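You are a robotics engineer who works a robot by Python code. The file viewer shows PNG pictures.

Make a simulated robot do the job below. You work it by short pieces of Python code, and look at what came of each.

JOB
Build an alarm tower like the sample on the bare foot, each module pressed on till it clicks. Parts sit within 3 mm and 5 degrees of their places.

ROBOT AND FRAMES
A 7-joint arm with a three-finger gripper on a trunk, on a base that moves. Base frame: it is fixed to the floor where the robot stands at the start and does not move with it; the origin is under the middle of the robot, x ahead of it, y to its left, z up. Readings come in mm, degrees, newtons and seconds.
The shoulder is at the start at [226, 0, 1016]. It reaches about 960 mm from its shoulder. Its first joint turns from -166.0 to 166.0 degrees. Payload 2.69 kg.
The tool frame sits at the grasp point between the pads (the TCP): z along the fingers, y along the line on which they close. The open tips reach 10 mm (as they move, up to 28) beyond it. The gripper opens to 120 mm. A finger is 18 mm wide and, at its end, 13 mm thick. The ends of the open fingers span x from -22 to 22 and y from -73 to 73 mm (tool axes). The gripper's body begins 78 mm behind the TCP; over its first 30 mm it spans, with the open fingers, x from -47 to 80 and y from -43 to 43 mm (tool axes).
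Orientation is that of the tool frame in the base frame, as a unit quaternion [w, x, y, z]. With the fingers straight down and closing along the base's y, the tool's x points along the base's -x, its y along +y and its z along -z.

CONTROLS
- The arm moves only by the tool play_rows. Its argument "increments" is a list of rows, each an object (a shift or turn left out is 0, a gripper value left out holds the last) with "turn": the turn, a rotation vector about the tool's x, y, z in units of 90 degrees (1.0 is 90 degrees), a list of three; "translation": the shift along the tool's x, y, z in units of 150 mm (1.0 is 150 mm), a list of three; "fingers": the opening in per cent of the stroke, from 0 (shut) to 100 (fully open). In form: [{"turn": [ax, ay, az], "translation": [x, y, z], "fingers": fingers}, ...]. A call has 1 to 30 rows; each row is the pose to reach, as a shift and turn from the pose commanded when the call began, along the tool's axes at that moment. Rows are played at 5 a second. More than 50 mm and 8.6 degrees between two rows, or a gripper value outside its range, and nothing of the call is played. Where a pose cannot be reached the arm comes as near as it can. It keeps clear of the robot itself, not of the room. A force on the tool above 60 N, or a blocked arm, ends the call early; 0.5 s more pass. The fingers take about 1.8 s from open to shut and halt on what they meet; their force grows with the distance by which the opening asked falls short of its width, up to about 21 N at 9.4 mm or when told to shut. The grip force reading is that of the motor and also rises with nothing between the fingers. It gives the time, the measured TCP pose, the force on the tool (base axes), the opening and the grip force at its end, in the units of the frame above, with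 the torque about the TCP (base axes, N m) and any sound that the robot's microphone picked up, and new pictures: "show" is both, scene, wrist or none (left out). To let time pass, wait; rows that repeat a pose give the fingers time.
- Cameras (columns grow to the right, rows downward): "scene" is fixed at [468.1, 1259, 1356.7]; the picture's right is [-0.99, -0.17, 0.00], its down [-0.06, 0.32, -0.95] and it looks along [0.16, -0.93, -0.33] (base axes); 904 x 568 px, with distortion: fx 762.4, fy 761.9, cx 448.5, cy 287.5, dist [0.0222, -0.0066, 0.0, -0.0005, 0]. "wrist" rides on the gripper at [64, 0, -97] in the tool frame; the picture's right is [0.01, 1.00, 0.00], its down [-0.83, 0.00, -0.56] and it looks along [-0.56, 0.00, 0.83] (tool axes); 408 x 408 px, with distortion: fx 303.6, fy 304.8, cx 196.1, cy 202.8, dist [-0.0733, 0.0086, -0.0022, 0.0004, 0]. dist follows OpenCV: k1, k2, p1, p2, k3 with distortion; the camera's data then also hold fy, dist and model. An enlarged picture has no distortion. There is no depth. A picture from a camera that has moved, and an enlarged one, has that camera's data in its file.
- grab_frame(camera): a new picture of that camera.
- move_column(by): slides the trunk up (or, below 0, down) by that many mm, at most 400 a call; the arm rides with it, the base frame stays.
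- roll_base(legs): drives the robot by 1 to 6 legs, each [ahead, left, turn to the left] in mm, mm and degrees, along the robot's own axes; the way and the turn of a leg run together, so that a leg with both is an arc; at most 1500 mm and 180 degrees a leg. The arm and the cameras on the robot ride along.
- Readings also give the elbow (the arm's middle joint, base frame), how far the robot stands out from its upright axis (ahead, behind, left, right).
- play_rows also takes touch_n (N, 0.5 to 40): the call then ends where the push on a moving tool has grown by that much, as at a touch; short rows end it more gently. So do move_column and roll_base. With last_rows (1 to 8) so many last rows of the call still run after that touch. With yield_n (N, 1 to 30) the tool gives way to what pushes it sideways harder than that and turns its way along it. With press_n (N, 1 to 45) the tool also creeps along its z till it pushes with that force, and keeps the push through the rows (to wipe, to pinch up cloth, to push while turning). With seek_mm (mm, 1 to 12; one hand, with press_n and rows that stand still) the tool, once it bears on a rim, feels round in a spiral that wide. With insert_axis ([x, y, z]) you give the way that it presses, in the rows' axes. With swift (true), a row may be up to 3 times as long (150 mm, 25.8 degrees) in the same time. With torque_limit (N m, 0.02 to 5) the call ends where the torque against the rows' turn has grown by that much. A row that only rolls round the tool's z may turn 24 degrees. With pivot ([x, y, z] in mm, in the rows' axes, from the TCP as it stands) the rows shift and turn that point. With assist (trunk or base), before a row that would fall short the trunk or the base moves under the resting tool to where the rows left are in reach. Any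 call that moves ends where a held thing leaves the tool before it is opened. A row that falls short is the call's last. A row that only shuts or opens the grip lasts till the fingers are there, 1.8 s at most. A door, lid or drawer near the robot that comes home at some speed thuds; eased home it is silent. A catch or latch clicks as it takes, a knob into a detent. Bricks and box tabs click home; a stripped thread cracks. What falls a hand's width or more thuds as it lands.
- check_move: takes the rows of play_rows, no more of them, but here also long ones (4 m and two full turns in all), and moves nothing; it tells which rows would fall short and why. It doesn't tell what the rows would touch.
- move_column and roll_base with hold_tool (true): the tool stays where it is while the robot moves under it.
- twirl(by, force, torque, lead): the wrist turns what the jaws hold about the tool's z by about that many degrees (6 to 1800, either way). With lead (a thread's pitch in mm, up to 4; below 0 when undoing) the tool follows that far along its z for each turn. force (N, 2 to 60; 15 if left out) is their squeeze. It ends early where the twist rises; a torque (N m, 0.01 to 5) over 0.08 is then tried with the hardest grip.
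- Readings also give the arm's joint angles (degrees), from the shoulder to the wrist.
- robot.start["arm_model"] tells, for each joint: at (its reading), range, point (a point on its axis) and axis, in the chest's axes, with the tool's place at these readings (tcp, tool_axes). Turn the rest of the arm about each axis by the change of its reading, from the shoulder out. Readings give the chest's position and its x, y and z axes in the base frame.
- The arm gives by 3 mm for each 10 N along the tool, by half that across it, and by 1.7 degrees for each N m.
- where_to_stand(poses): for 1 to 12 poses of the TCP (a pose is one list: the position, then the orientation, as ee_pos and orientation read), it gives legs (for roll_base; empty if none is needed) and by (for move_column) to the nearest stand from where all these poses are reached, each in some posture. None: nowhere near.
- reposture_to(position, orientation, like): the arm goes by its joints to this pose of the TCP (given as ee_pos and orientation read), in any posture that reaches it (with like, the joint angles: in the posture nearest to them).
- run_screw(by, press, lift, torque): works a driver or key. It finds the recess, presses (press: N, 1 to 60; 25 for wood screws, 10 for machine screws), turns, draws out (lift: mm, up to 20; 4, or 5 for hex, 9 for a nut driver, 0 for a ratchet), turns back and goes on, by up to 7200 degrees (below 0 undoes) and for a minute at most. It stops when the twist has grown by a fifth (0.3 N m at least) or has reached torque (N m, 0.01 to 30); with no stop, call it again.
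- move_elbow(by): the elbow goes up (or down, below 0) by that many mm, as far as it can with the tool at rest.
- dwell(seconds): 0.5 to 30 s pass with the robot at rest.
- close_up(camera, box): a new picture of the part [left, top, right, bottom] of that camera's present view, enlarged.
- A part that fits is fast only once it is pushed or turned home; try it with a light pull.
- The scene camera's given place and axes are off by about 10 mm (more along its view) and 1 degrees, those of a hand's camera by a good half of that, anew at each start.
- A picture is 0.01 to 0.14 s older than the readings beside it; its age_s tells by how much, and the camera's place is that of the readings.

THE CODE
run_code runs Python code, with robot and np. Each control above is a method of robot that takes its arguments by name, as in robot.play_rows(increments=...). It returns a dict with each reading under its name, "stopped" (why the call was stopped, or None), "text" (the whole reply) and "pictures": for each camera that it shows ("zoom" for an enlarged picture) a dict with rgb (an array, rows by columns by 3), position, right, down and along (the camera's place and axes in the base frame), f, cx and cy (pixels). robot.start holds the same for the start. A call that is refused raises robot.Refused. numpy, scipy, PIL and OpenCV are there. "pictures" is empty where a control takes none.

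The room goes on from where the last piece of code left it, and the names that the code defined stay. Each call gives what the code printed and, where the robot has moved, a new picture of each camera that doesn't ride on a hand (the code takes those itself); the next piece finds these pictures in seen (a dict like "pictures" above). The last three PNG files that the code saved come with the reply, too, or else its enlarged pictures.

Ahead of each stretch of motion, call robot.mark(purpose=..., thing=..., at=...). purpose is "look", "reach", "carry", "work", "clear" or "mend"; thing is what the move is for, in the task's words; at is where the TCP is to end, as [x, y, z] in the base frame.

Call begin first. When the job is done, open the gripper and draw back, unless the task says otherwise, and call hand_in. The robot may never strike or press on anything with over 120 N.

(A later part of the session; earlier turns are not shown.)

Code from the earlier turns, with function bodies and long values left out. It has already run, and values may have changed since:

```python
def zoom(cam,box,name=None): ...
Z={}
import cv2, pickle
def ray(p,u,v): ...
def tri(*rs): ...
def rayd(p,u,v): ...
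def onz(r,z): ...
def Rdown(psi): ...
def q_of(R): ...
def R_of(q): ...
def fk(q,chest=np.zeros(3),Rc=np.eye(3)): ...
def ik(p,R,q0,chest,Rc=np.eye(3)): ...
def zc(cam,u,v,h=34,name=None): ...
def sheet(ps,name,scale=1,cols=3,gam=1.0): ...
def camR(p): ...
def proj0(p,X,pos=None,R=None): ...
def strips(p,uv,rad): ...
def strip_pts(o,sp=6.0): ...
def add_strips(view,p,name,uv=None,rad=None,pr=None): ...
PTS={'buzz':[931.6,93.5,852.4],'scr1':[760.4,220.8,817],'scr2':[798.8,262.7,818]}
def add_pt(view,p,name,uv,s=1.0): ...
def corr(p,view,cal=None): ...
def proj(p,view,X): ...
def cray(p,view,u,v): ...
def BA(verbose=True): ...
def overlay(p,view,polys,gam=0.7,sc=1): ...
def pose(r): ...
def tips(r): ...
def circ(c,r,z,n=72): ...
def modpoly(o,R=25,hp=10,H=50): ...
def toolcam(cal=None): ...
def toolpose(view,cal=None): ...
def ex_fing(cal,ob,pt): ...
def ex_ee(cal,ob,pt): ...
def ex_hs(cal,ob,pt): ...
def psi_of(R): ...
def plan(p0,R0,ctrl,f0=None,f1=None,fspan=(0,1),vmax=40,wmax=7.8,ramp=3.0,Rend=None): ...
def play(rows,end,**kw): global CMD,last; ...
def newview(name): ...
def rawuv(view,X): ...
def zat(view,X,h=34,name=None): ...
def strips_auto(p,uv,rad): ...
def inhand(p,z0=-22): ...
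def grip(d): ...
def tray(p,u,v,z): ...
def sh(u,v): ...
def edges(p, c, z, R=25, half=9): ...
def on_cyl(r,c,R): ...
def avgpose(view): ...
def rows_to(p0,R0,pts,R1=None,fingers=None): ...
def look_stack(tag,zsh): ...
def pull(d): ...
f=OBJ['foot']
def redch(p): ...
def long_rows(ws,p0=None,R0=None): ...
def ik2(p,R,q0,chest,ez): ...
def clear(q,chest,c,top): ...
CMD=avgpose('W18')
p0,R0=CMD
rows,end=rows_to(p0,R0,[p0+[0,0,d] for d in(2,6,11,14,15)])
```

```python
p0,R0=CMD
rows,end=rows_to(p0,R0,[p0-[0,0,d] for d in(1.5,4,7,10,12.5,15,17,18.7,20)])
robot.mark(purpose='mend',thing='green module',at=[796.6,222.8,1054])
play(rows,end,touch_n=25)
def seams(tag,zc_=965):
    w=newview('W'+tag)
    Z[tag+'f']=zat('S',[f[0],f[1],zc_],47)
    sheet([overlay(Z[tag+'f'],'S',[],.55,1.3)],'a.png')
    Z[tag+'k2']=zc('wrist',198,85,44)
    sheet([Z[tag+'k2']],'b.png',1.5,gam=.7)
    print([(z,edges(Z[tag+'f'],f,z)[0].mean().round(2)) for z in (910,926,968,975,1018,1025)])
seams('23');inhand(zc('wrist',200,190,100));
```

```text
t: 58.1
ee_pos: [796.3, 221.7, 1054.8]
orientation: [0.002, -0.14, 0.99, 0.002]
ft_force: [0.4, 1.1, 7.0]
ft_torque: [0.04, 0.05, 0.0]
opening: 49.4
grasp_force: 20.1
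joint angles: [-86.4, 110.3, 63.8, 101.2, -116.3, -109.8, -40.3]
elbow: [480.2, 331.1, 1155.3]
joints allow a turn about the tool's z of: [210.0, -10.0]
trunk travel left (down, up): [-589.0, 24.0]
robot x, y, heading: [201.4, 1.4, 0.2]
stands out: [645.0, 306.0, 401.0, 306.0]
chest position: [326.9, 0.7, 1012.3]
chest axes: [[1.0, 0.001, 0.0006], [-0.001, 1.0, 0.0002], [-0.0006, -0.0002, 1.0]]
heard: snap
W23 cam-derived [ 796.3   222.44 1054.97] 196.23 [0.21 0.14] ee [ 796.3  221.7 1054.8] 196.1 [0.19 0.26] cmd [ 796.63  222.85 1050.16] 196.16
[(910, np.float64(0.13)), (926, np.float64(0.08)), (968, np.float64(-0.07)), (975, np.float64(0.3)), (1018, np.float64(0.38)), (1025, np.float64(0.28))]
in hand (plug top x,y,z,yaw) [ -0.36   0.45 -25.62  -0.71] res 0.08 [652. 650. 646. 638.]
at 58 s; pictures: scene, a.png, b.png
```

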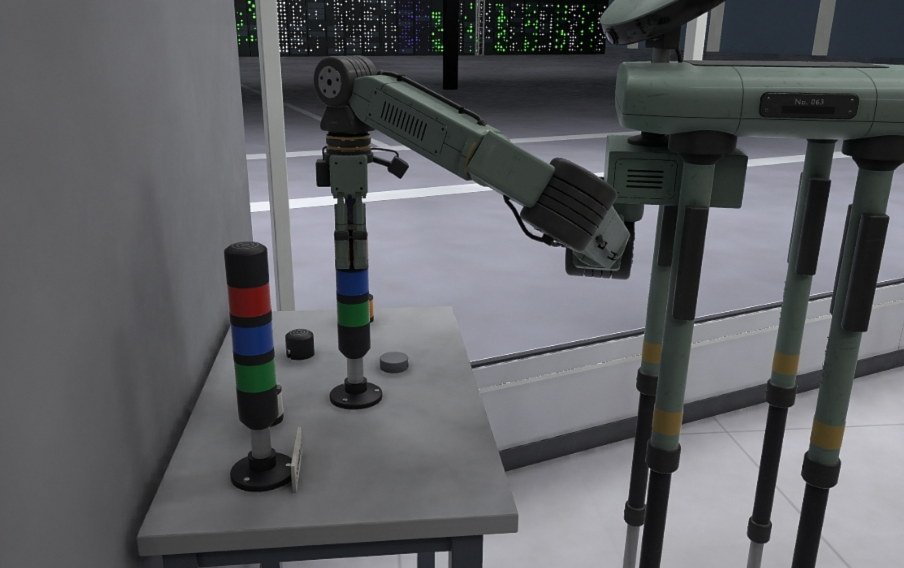

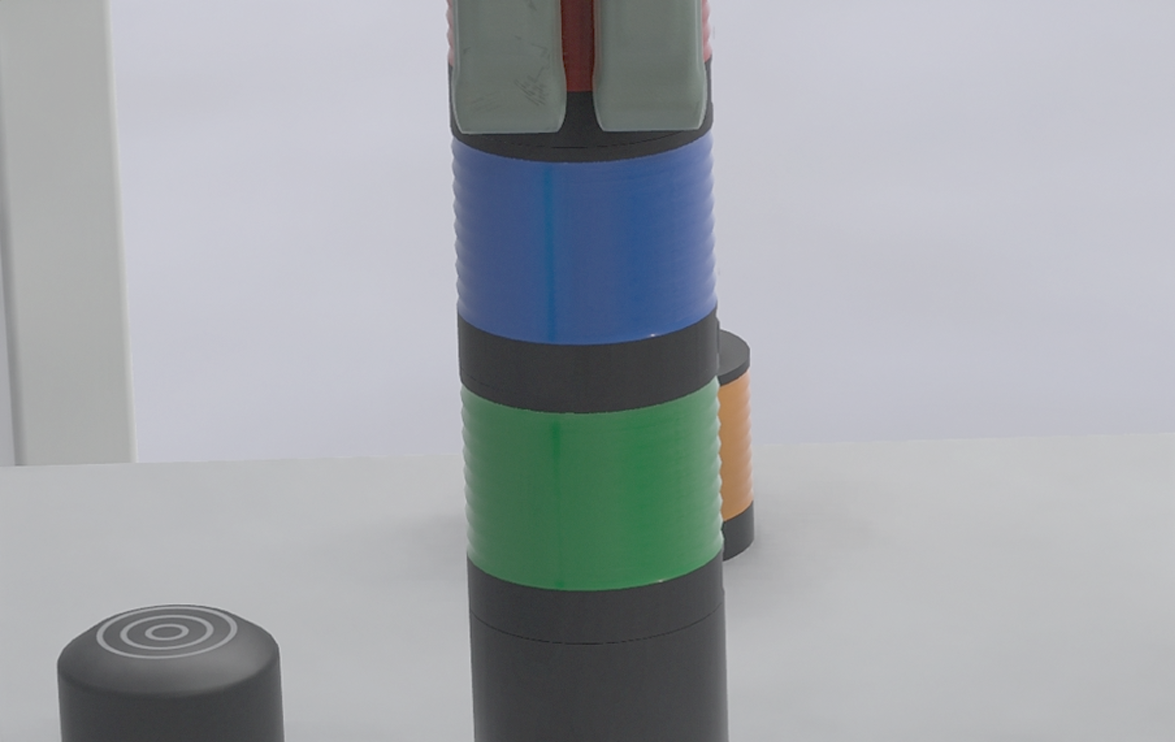

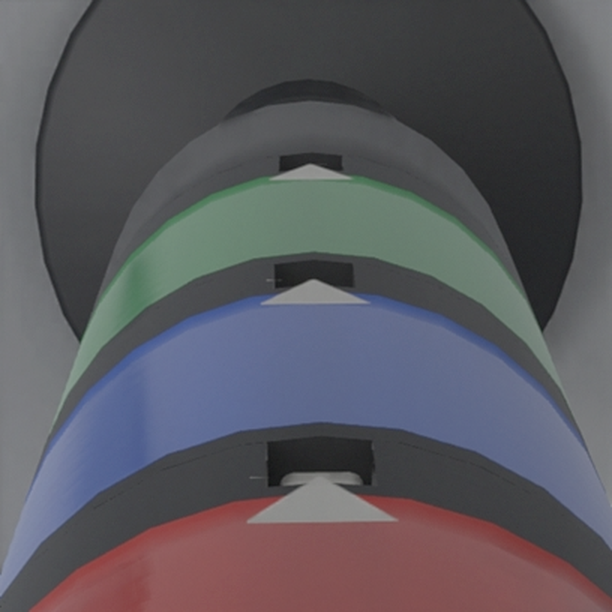

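```python
p0,R0=CMD
d=np.array([-0.35,0.25,5.0])
rows,end=rows_to(p0,R0,[p0+d*a for a in(.25,.5,.72,.9,1)])
robot.mark(purpose='work',thing='red module',at=[796.4,223,1055])
play(rows,end)
seams('24');inhand(zc('wrist',200,190,100));
```

```text
t: 59.2
ee_pos: [796.4, 221.8, 1054.8]
orientation: [0.001, -0.14, 0.99, 0.002]
ft_force: [-0.3, 0.0, -1.9]
ft_torque: [0.03, -0.05, -0.03]
opening: 49.4
grasp_force: 20.8
joint angles: [-86.3, 110.3, 63.7, 101.1, -116.3, -109.9, -40.3]
elbow: [479.0, 330.4, 1150.8]
joints allow a turn about the tool's z of: [210.0, -10.0]
trunk travel left (down, up): [-589.0, 24.0]
robot x, y, heading: [201.4, 1.4, 0.2]
stands out: [645.0, 306.0, 401.0, 306.0]
chest position: [327.4, 0.8, 1012.0]
chest axes: [[1.0, 0.001, -0.0002], [-0.001, 1.0, 0.0], [0.0002, 0.0, 1.0]]
W24 cam-derived [ 796.45  222.48 1054.96] 196.23 [0.12 0.11] ee [ 796.4  221.8 1054.8] 196.1 [0.08 0.24] cmd [ 796.28  223.1  1055.16] 196.16
[(910, np.float64(0.13)), (926, np.float64(0.08)), (968, np.float64(-0.5)), (975, np.float64(0.3)), (1018, np.float64(0.23)), (1025, np.float64(0.15))]
in hand (plug top x,y,z,yaw) [ -0.34   0.45 -25.63  -0.69] res 0.14 [655. 652. 649. 647.]
at 59 s; pictures: scene, a.png, b.png
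```

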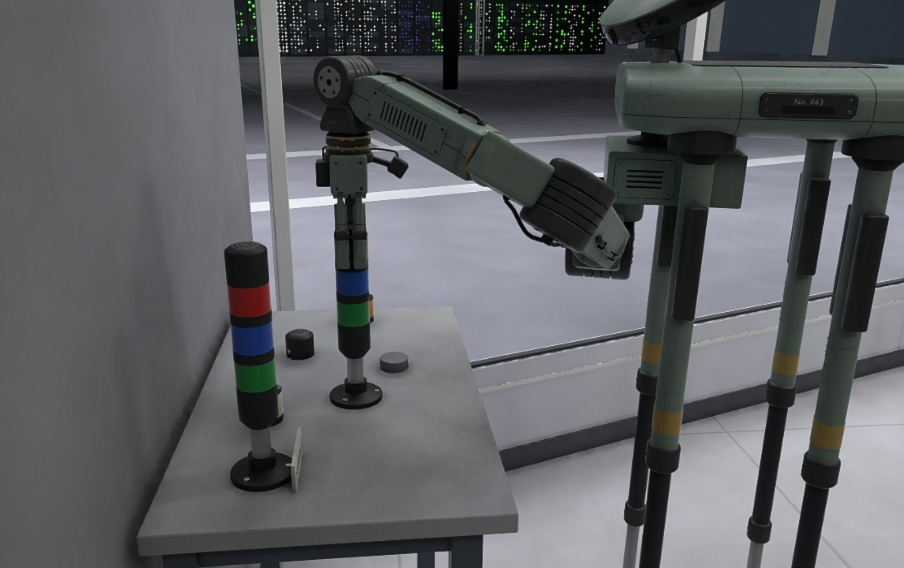

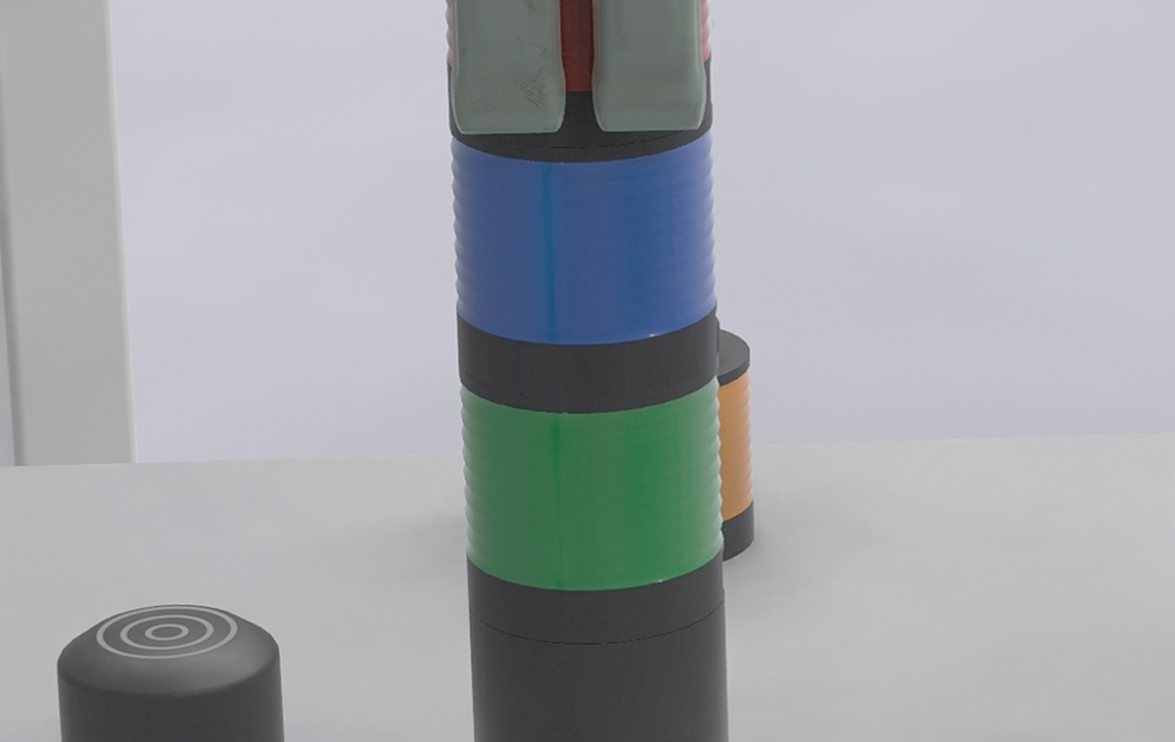

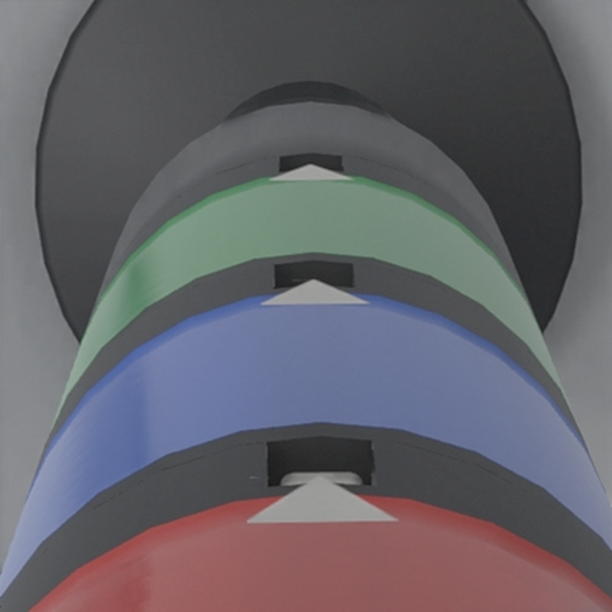

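```python
p0,R0=CMD
d=np.array([-0.08,0.0,1.0])
rows,end=rows_to(p0,R0,[p0+d*a for a in(.6,1,1)])
play(rows,end)
seams('25');inhand(zc('wrist',200,190,100));
```

```text
t: 59.9
ee_pos: [796.3, 222.5, 1056.2]
orientation: [0.001, -0.14, 0.99, 0.002]
ft_force: [0.0, 0.2, -1.3]
ft_torque: [0.0, -0.08, -0.03]
opening: 49.4
grasp_force: 20.2
joint angles: [-86.4, 110.4, 63.5, 101.0, -116.5, -110.1, -40.3]
elbow: [477.3, 329.0, 1152.7]
joints allow a turn about the tool's z of: [210.0, -10.0]
trunk travel left (down, up): [-589.0, 24.0]
robot x, y, heading: [201.4, 1.4, 0.2]
stands out: [645.0, 306.0, 401.0, 306.0]
chest position: [327.5, 0.9, 1012.1]
chest axes: [[1.0, 0.001, -0.0002], [-0.001, 1.0, -0.0001], [0.0002, 0.0001, 1.0]]
heard: pop
W25 cam-derived [ 794.88  223.   1055.77] 196.15 [0.12 0.11] ee [ 796.3  222.5 1056.2] 196.1 [0.08 0.24] cmd [ 796.2   223.1  1056.16] 196.16
[(910, np.float64(0.13)), (926, np.float64(0.48)), (968, np.float64(0.35)), (975, np.float64(0.48)), (1018, np.float64(0.73)), (1025, np.float64(0.63))]
in hand (plug top x,y,z,yaw) [ -0.3    0.45 -25.62  -0.75] res 0.13 [661. 651. 646. 637.]
at 60 s; pictures: scene, a.png, b.png
```

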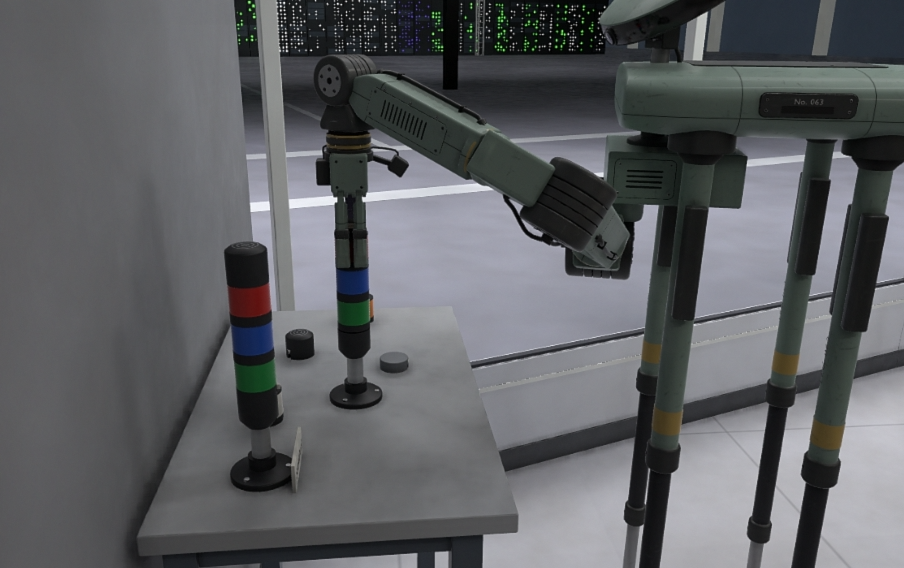

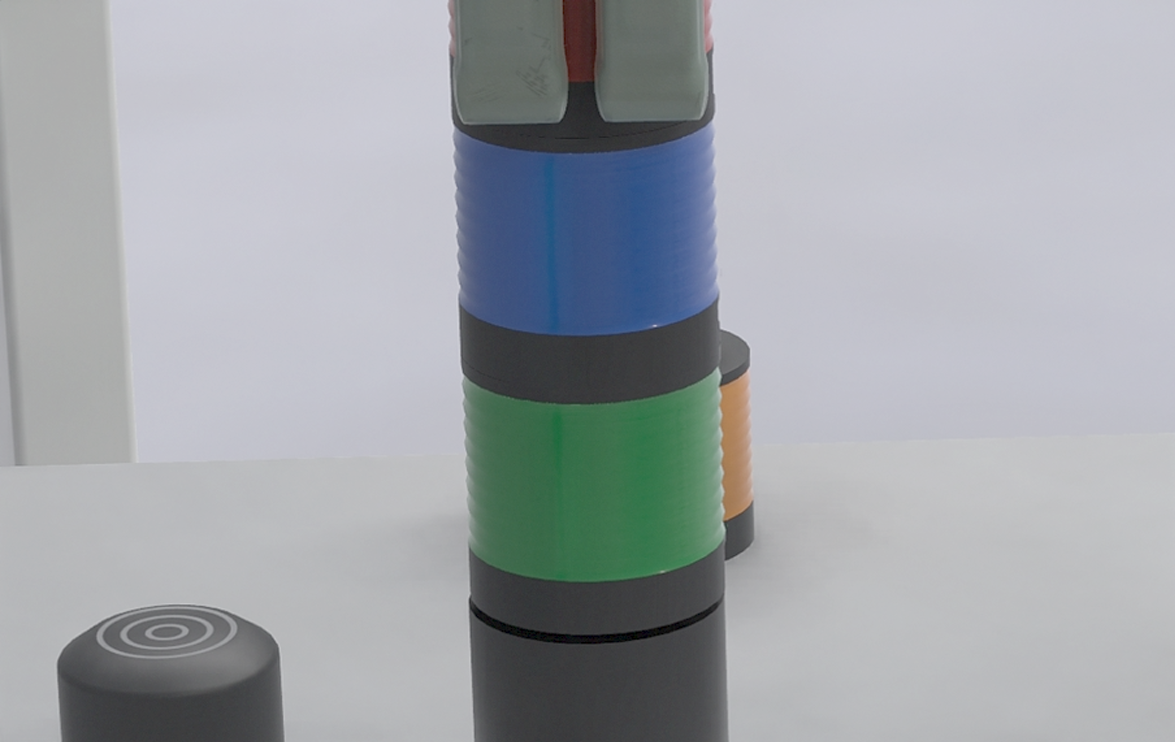

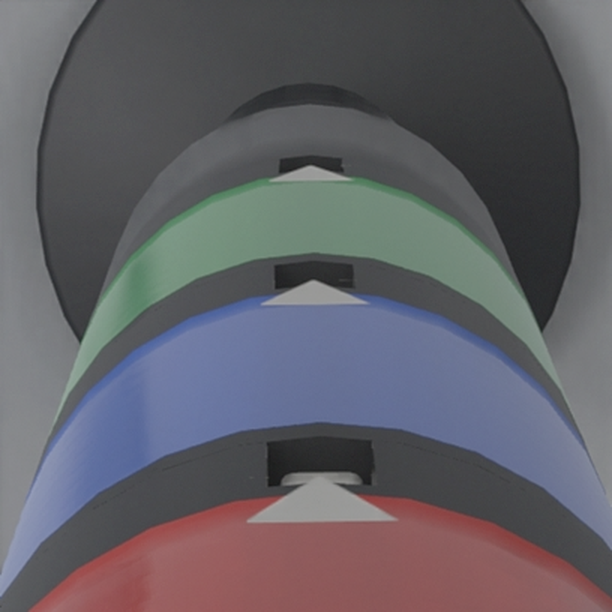

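```python
p0,R0=CMD
xy=np.array([796.55,223.0])
zs=[1058,1062,1066.5,1069,1069.5,1068,1065,1062,1059,1056.5,1054,1052,1050,1048.6,1048.6,1048.6,1048.6]
pts=[np.r_[p0[:2]+(xy-p0[:2])*min(1,(i+1)/4),z] for i,z in enumerate(zs)]
rows,end=rows_to(p0,R0,pts)
robot.mark(purpose='mend',thing='green module',at=[796.6,223,1054])
play(rows,end,touch_n=25)
seams('26');inhand(zc('wrist',200,190,100));
```

```text
t: 63.5
ee_pos: [796.1, 222.6, 1052.4]
orientation: [0.003, -0.14, 0.99, 0.003]
ft_force: [0.5, -0.2, 11.4]
mean force: [0.67, 0.18, 11.22]
ft_torque: [-0.02, 0.01, 0.02]
opening: 49.4
grasp_force: 20.2
joint angles: [-86.4, 110.4, 63.8, 101.2, -116.3, -109.7, -40.3]
elbow: [477.3, 329.0, 1152.7]
joints allow a turn about the tool's z of: [210.0, -10.0]
trunk travel left (down, up): [-589.0, 24.0]
robot x, y, heading: [201.4, 1.4, 0.2]
stands out: [645.0, 306.0, 401.0, 306.0]
chest position: [327.1, 0.9, 1011.6]
chest axes: [[1.0, 0.001, 0.0007], [-0.001, 1.0, 0.0003], [-0.0007, -0.0003, 1.0]]
heard: snap
W26 cam-derived [ 797.69  223.71 1052.76] 196.21 [0.31 0.08] ee [ 796.1  222.6 1052.4] 196.1 [0.29 0.39] cmd [ 796.55  223.   1048.6 ] 196.16
[(910, np.float64(0.13)), (926, np.float64(0.08)), (968, np.float64(0.18)), (975, np.float64(0.28)), (1018, np.float64(0.33)), (1025, np.float64(0.23))]
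in hand (plug top x,y,z,yaw) [ -0.28   0.48 -25.62  -0.89] res 0.18 [666. 653. 651. 629.]
at 64 s; pictures: scene, a.png, b.png
```

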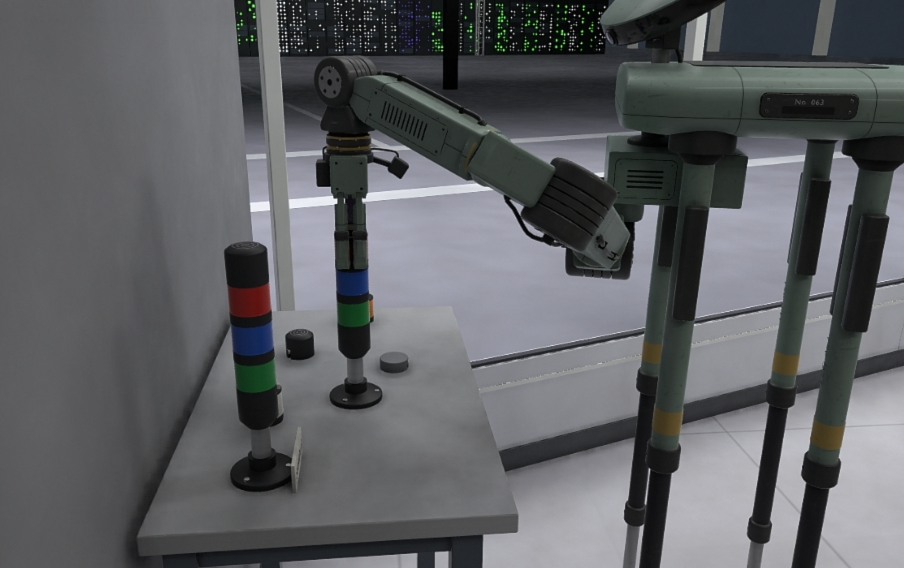

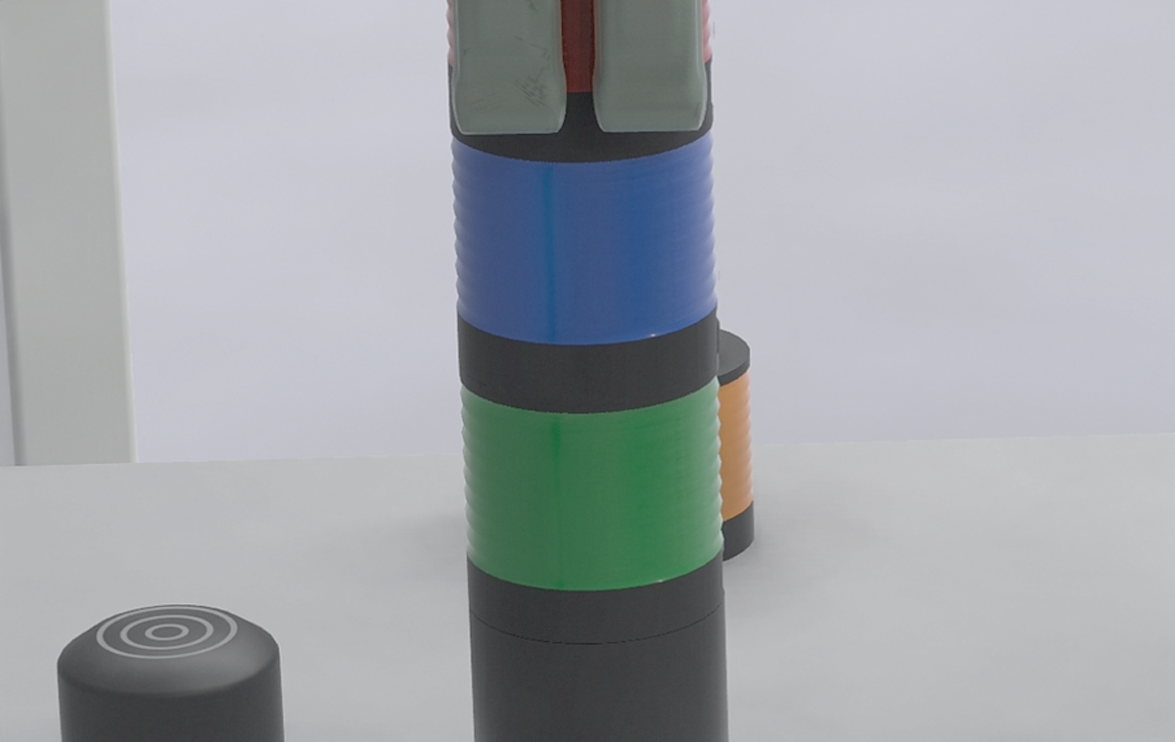

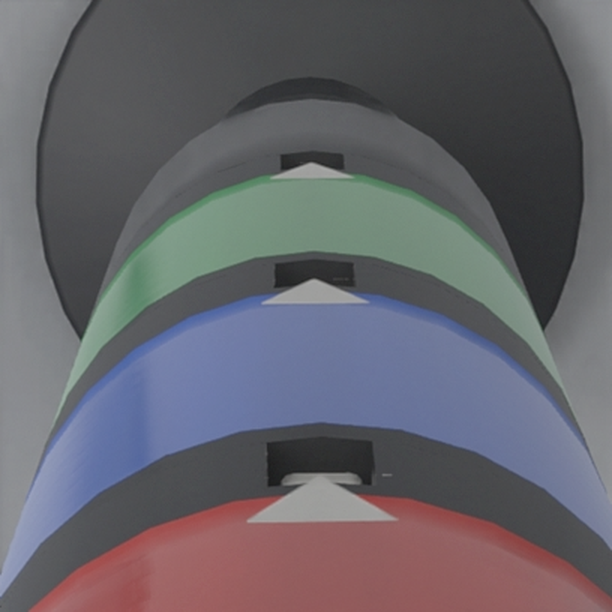

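```python
p0,R0=CMD
d=np.array([-0.1,0.03,6.6])
rows,end=rows_to(p0,R0,[p0+d*a for a in(.22,.45,.66,.83,.94,1,1,1)])
robot.mark(purpose='work',thing='red module',at=[796.4,223,1055])
play(rows,end)
seams('27');inhand(zc('wrist',200,190,100));
```

```text
t: 65.2
ee_pos: [795.5, 222.7, 1054.8]
orientation: [0.002, -0.14, 0.99, 0.001]
ft_force: [0.5, -0.5, -1.6]
mean force: [0.21, -0.2, -1.45]
ft_torque: [0.0, -0.01, -0.02]
opening: 49.4
grasp_force: 20.8
joint angles: [-86.4, 110.5, 63.6, 101.0, -116.5, -110.0, -40.3]
elbow: [477.3, 329.0, 1152.7]
joints allow a turn about the tool's z of: [210.0, -10.0]
trunk travel left (down, up): [-589.0, 24.0]
robot x, y, heading: [201.4, 1.4, 0.2]
stands out: [645.0, 306.0, 401.0, 306.0]
chest position: [326.2, -1.1, 1011.4]
chest axes: [[1.0, 0.001, -0.0001], [-0.001, 1.0, 0.0], [0.0001, 0.0, 1.0]]
heard: pop
W27 cam-derived [ 795.13  222.49 1053.49] 196.13 [-0.03  0.06] ee [ 795.5  222.7 1054.8] 196.1 [0.21 0.15] cmd [ 796.45  223.03 1055.2 ] 196.16
[(910, np.float64(0.13)), (926, np.float64(0.45)), (968, np.float64(0.4)), (975, np.float64(0.58)), (1018, np.float64(0.9)), (1025, np.float64(0.83))]
in hand (plug top x,y,z,yaw) [ -0.05   0.48 -25.57  -0.87] res 0.09 [667. 663. 658. 643.]
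at 65 s; pictures: scene, a.png, b.png
```

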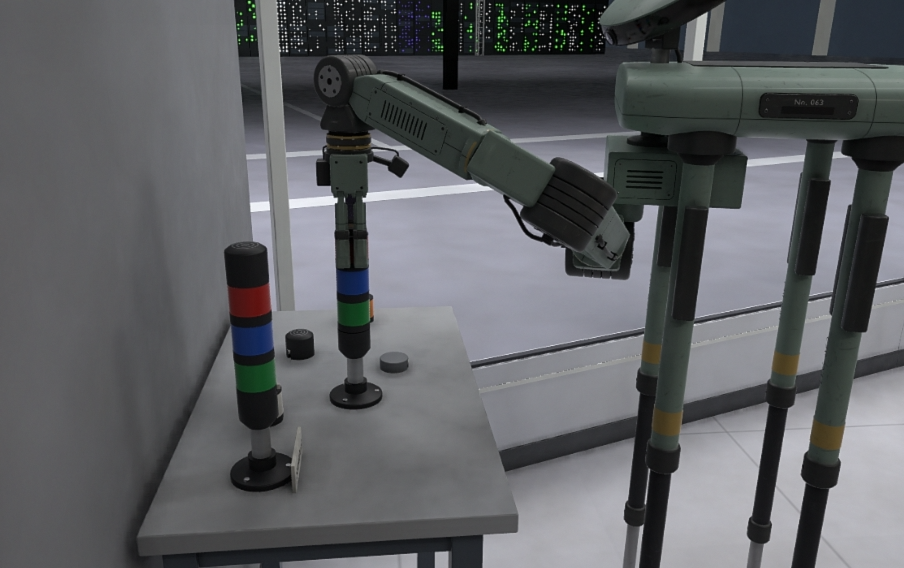

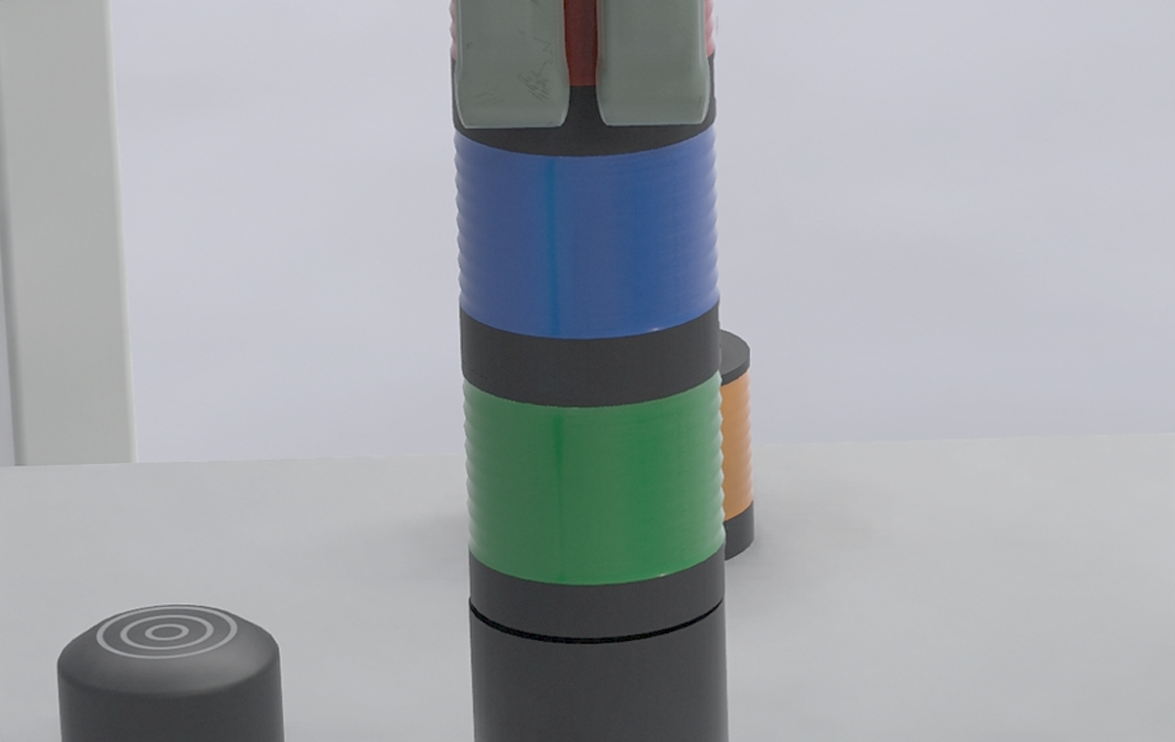

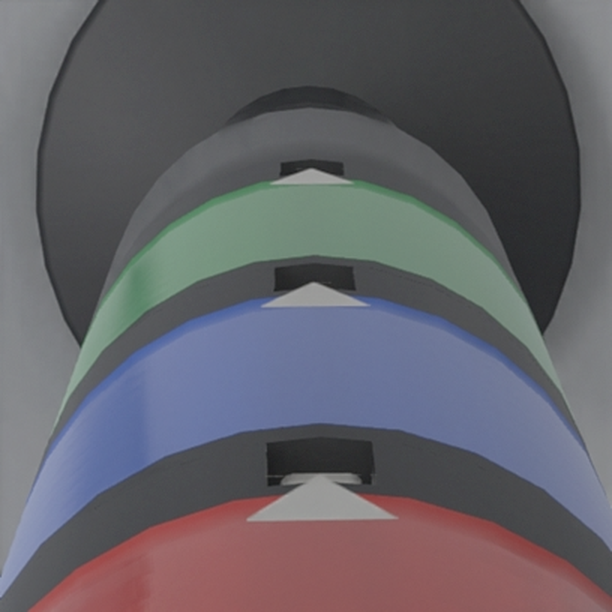

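```python
p0,R0=CMD
xy=np.array([796.6,223.0])
zs=[1057.5,1062,1066.5,1069,1069.5,1068,1065,1062,1059,1056.5,1054,1052,1050.3,1049.4,1049.4,1049.4]
pts=[np.r_[p0[:2]+(xy-p0[:2])*min(1,(i+1)/4),z] for i,z in enumerate(zs)]
rows,end=rows_to(p0,R0,pts)
robot.mark(purpose='mend',thing='green module',at=[796.6,223,1054])
r=play(rows,end,touch_n=25)
print({k:v for k,v in r.items() if k in('heard','mean force')})
assert 'snap' in r['text'] and 'pop' not in r['text']
robot.mark(purpose='clear',thing='red module',at=[796.6,223,1098])
r=play([dict(fingers=100)],CMD)
seams('28');inhand(zc('wrist',200,200,100),-29);
```

```text
t: 68.6
ee_pos: [795.9, 221.5, 1053.5]
orientation: [0.004, -0.14, 0.99, 0.001]
ft_force: [3.4, -1.2, 9.7]
mean force: [3.09, -1.21, 9.38]
ft_torque: [-0.03, -0.01, 0.01]
opening: 49.4
grasp_force: 19.7
joint angles: [-86.5, 110.3, 63.6, 101.2, -116.3, -109.7, -40.2]
elbow: [481.0, 330.5, 1151.1]
joints allow a turn about the tool's z of: [210.0, -10.0]
trunk travel left (down, up): [-589.0, 24.0]
robot x, y, heading: [201.4, 1.4, 0.2]
stands out: [644.0, 306.0, 401.0, 306.0]
chest position: [325.9, -1.4, 1011.1]
chest axes: [[1.0, 0.0009, 0.0003], [-0.0009, 1.0, 0.0003], [-0.0003, -0.0003, 1.0]]
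heard: snap
{'mean force': [3.09, -1.21, 9.38], 'heard': 'snap'}
t: 70.4
ee_pos: [795.9, 221.6, 1053.6]
orientation: [0.004, -0.14, 0.99, 0.001]
ft_force: [-0.3, -0.2, 0.2]
mean force: [0.28, 0.02, -0.17]
ft_torque: [-0.03, 0.02, 0.01]
opening: 120.0
grasp_force: 0.1
joint angles: [-86.5, 110.3, 63.5, 101.2, -116.3, -109.8, -40.3]
elbow: [481.0, 330.5, 1151.1]
joints allow a turn about the tool's z of: [210.0, -10.0]
trunk travel left (down, up): [-588.0, 25.0]
robot x, y, heading: [201.4, 1.4, 0.2]
stands out: [645.0, 306.0, 401.0, 306.0]
chest position: [326.1, -1.1, 1011.0]
chest axes: [[1.0, 0.001, 0.0], [-0.001, 1.0, 0.0], [0.0, 0.0, 1.0]]
W28 cam-derived [ 795.7   222.35 1054.8 ] 196.15 [0.25 0.08] ee [ 795.9  221.6 1053.6] 196.1 [0.44 0.18] cmd [ 796.6  223.  1049.4] 196.16
[(910, np.float64(0.13)), (926, np.float64(0.08)), (968, np.float64(0.18)), (975, np.float64(0.28)), (1018, np.float64(0.33)), (1025, np.float64(0.03))]
in hand (plug top x,y,z,yaw) [ -0.34   0.3  -25.54  -0.59] res 0.07 [650. 648. 644. 641.]
at 70 s; pictures: scene, a.png, b.png
```

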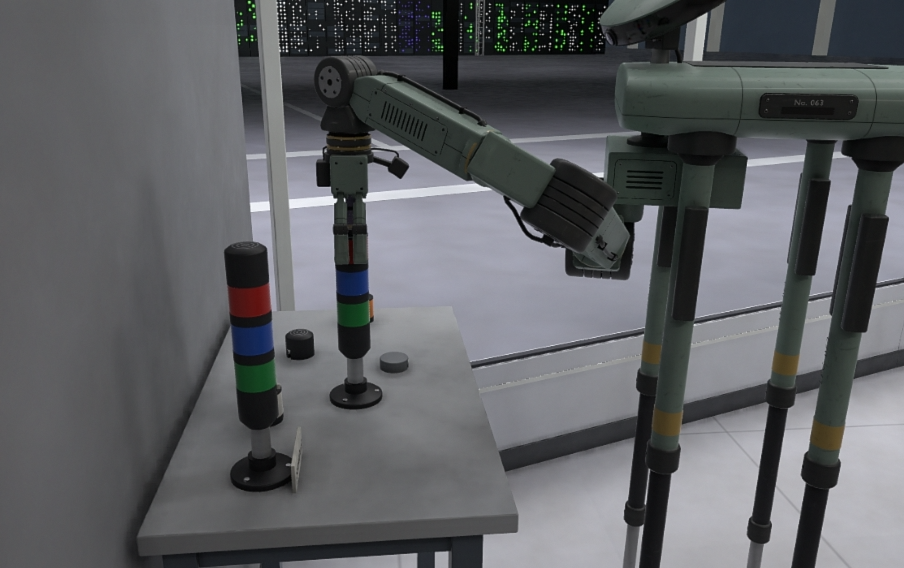

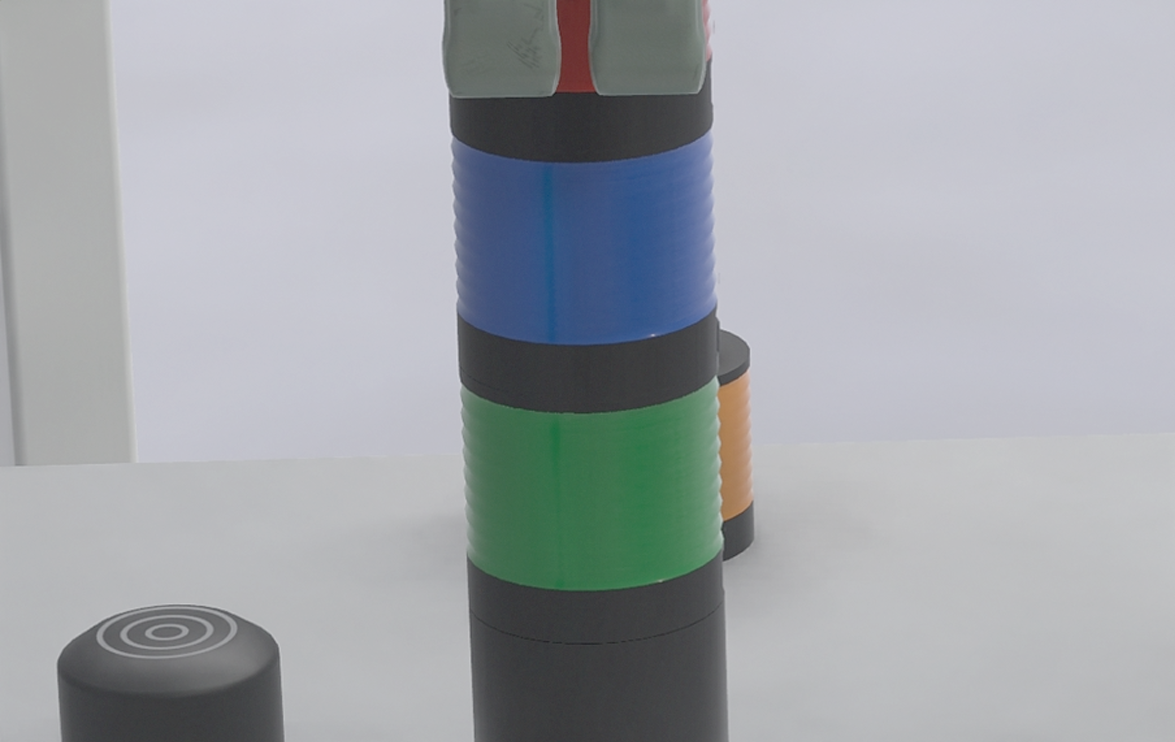

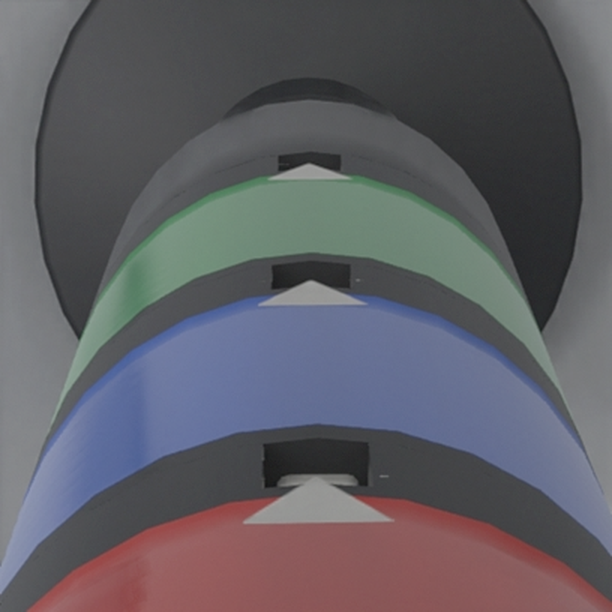

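```python
CMD=avgpose('W28'); p0,R0=CMD
rows,W,end=plan(p0,R0,[[p0[0],p0[1],1093,196.1]],vmax=18,ramp=2)
print(robot.check_move(increments=rows)['text'])
play(rows,end)
robot.mark(purpose='reach',thing='buzzer module',at=[943,80,833])
r=robot.roll_base(legs=[[-105,-140,0]],hold_tool=True); last=r; print(r['text'])
w=newview('W29')
Z['29b']=zat('W29',PTS['buzz'],40); Z['29t']=zat('W29',[f[0],f[1],1080],70)
sheet([w,overlay(Z['29b'],'W29',[circ(PTS['buzz'],25,799),circ(PTS['buzz'],15,842)],1),overlay(Z['29t'],'W29',modpoly([f[0],f[1],1079.5]),1)],'a.png',1,3,0.7)
```

```text
every row is in reach
t: 71.8
ee_pos: [798.1, 223.8, 1087.7]
orientation: [-0.001, -0.142, 0.99, 0.002]
ft_force: [-0.4, 0.0, -0.1]
ft_torque: [-0.01, 0.02, 0.0]
opening: 120.0
grasp_force: 0.0
joint angles: [-84.2, 112.0, 60.8, 96.1, -117.4, -114.4, -39.8]
elbow: [492.4, 322.5, 1161.1]
joints allow a turn about the tool's z of: [210.0, 0.0]
trunk travel left (down, up): [-588.0, 25.0]
robot x, y, heading: [201.4, 1.4, 0.2]
stands out: [647.0, 306.0, 394.0, 306.0]
chest position: [327.7, -0.2, 1010.6]
chest axes: [[1.0, 0.001, -0.0001], [-0.001, 1.0, -0.0001], [0.0001, 0.0001, 1.0]]
t: 75.8
ee_pos: [798.5, 222.6, 1086.7]
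orientation: [-0.002, -0.138, 0.99, -0.001]
ft_force: [0.0, -0.2, -0.4]
ft_torque: [0.0, 0.0, 0.0]
opening: 120.0
grasp_force: 0.1
joint angles: [-66.5, 113.4, 74.9, 53.3, -101.2, -115.8, -8.6]
elbow: [485.3, 147.6, 1162.0]
trunk travel left (down, up): [-588.0, 25.0]
robot x, y, heading: [96.1, -138.9, -0.1]
stands out: [751.0, 306.0, 446.0, 306.0]
chest position: [221.9, -139.8, 1011.3]
chest axes: [[1.0, -0.0004, 0.0001], [0.0004, 1.0, 0.0001], [-0.0001, -0.0001, 1.0]]
W29 cam-derived [ 798.15  223.6  1088.08] 196.2 [-0.24 -0.2 ] ee [ 798.5  222.6 1086.7] 195.87 [-0.21 -0.15] cmd [ 795.8   221.97 1093.  ] 196.1
at 76 s; pictures: scene, a.png
```

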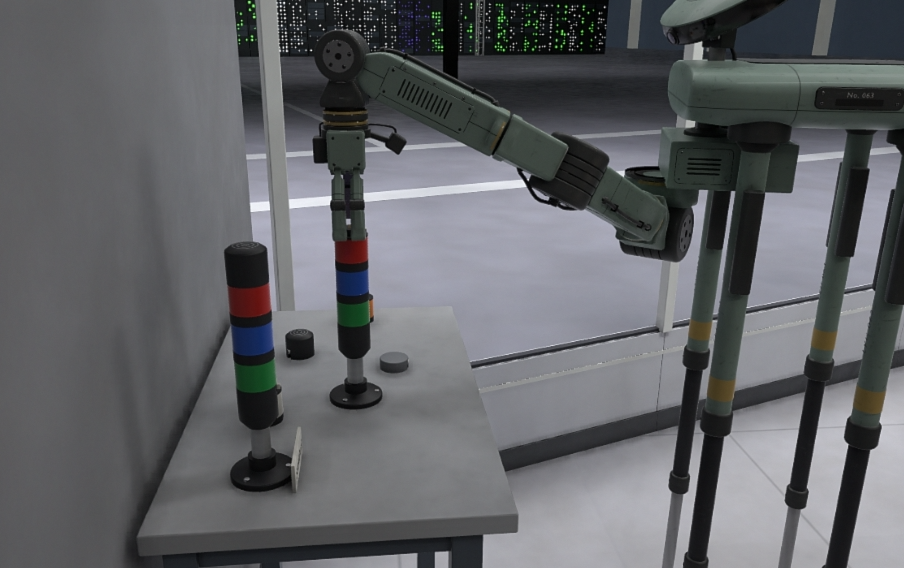

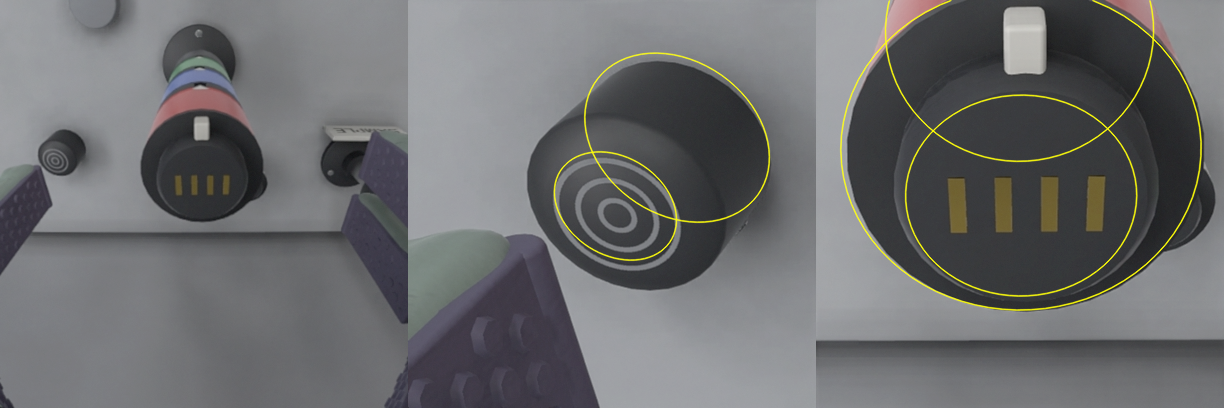

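```python
bz=np.r_[PTS['buzz'],62.3]
CMD=avgpose('W29'); p0,R0=CMD
rows,W,end=plan(p0,R0,[[p0[0]+2,p0[1],1112,196],[p0[0]+50,p0[1]-50,1122,165],[bz[0]-12,bz[1]+2,1085,92],[bz[0],bz[1],980,bz[3]+2],[bz[0],bz[1],885,bz[3]]],100,68,(0.55,0.85),vmax=34)
ch=np.array(last['chest position']); q=np.array(last['joint angles'])
def path_clear(W,top=1080):
    q=np.array(last['joint angles'])
    for w_ in W:
        q,e=ik2(w_[:3],Rdown(w_[3]),q,ch,1011+0.48*(w_[2]+235-1011))
        print(w_.round(0),np.hypot(w_[0]-f[0],w_[1]-f[1]).round(0),q.round(0),round(e,1),np.round(clear(q,ch,f,top)))
path_clear(W)
print(robot.check_move(increments=rows)['text'])
print(robot.check_move(increments=long_rows([[f[0],f[1],z,196] for z in(1100,1110,1120,1130,1135,1140,1150)]))['text'])
```

```text
[ 799.  223. 1093.  196.] 3.0 [ -66.  115.   76.   52. -103. -115.   -8.] 0.3 [171. 248.]
[ 805.  218. 1104.  193.] 10.0 [ -64.  117.   79.   49. -104. -115.   -3.] 0.5 [179. 247.]
[ 814.  208. 1111.  186.] 23.0 [ -62.  118.   81.   47. -105. -115.    3.] 0.6 [182. 243.]
[ 825.  197. 1114.  179.] 39.0 [ -59.  118.   82.   45. -106. -115.   10.] 0.7 [182. 238.]
[ 836.  185. 1114.  171.] 55.0 [ -57.  119.   83.   43. -106. -115.   17.] 0.7 [181. 232.]
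[ 846.  175. 1114.  164.] 69.0 [ -55.  119.   84.   42. -106. -115.   24.] 0.7 [178. 227.]
[ 856.  164. 1112.  156.] 84.0 [ -53.  118.   84.   40. -105. -115.   31.] 0.7 [176. 222.]
[ 866.  154. 1110.  148.] 98.0 [ -51.  118.   84.   39. -104. -115.   38.] 0.6 [173. 218.]
[ 875.  144. 1107.  141.] 111.0 [ -49.  118.   84.   38. -104. -115.   45.] 0.6 [170. 214.]
[ 884.  134. 1103.  133.] 124.0 [ -47.  117.   83.   37. -102. -115.   52.] 0.5 [167. 209.]
[ 892.  125. 1098.  125.] 137.0 [ -45.  116.   83.   36. -101. -115.   59.] 0.4 [162. 205.]
[ 900.  117. 1091.  118.] 149.0 [ -44.  115.   81.   36.  -99. -115.   66.] 0.3 [158. 201.]
[ 908.  109. 1083.  110.] 160.0 [ -43.  114.   80.   36.  -97. -115.   73.] 0.2 [151. 196.]
[ 916.  101. 1073.  103.] 170.0 [ -42.  112.   78.   36.  -94. -115.   80.] 0.0 [144. 190.]
[ 922.   95. 1061.   95.] 180.0 [ -41.  111.   78.   37.  -94. -114.   86.] 0.0 [137. 186.]
[ 929.   90. 1045.   88.] 188.0 [ -41.  110.   78.   39.  -94. -113.   92.] 0.0 [129. 181.]
[ 934.   85. 1025.   80.] 195.0 [ -42.  108.   79.   42.  -95. -111.   98.] 0.0 [117. 175.]
[938.  82. 999.  74.] 200.0 [ -43.  106.   80.   45.  -95. -108.  103.] 0.0 [102. 168.]
[941.  81. 968.  68.] 203.0 [ -45.  104.   81.   49.  -95. -106.  106.] 0.0 [ 85. 162.]
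[943.  80. 935.  65.] 204.0 [ -46.  101.   82.   52.  -95. -103.  108.] 0.0 [ 69. 158.]
[943.  80. 907.  63.] 205.0 [ -47.   99.   84.   55.  -94. -101.  109.] 0.0 [ 58. 157.]
[943.  80. 891.  62.] 205.0 [-48.  98.  84.  56. -94. -99. 109.] 0.0 [ 54. 156.]
[943.  80. 885.  62.] 205.0 [-48.  98.  85.  56. -94. -99. 109.] 0.0 [ 53. 156.]
every row is in reach
every row is in reach
at 76 s; pictures: scene
```

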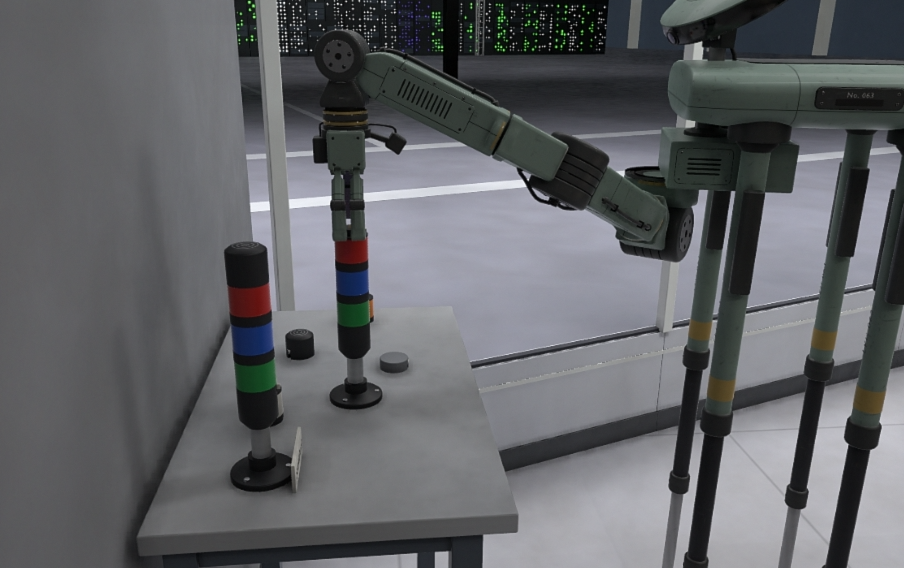

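```python
play(rows,end)
w=newview('W30')
Z['30b']=zat('W30',[bz[0],bz[1],830],65)
Z['30s']=zat('S',[bz[0],bz[1],840],47)
sheet([w,overlay(Z['30b'],'W30',[circ(bz,25,799),circ(bz,16,842.3)],1)],'a.png',1.5,2,0.7)
sheet([Z['30b']],'b.png',2.5,gam=.6)
```

```text
t: 80.8
ee_pos: [941.7, 77.3, 885.4]
orientation: [-0.003, 0.855, 0.518, -0.002]
ft_force: [0.2, -0.7, -0.7]
ft_torque: [0.0, 0.01, 0.02]
opening: 81.3
grasp_force: 0.1
joint angles: [-48.2, 99.0, 86.9, 57.1, -95.7, -97.7, 108.1]
elbow: [583.4, 102.9, 1071.1]
joints allow a turn about the tool's z of: [60.0, -280.0]
trunk travel left (down, up): [-588.0, 25.0]
robot x, y, heading: [96.2, -138.9, -0.1]
stands out: [909.0, 306.0, 307.0, 306.0]
chest position: [222.2, -139.4, 1012.6]
chest axes: [[1.0, -0.0004, 0.0], [0.0004, 1.0, 0.0], [0.0, 0.0, 1.0]]
W30 cam-derived [942.62  79.21 884.48] 62.44 [-0.4   0.44] ee [941.7  77.3 885.4] 62.42 [-0.37  0.18] cmd [943.35  79.89 885.  ] 62.3
at 81 s; pictures: scene, a.png, b.png
```

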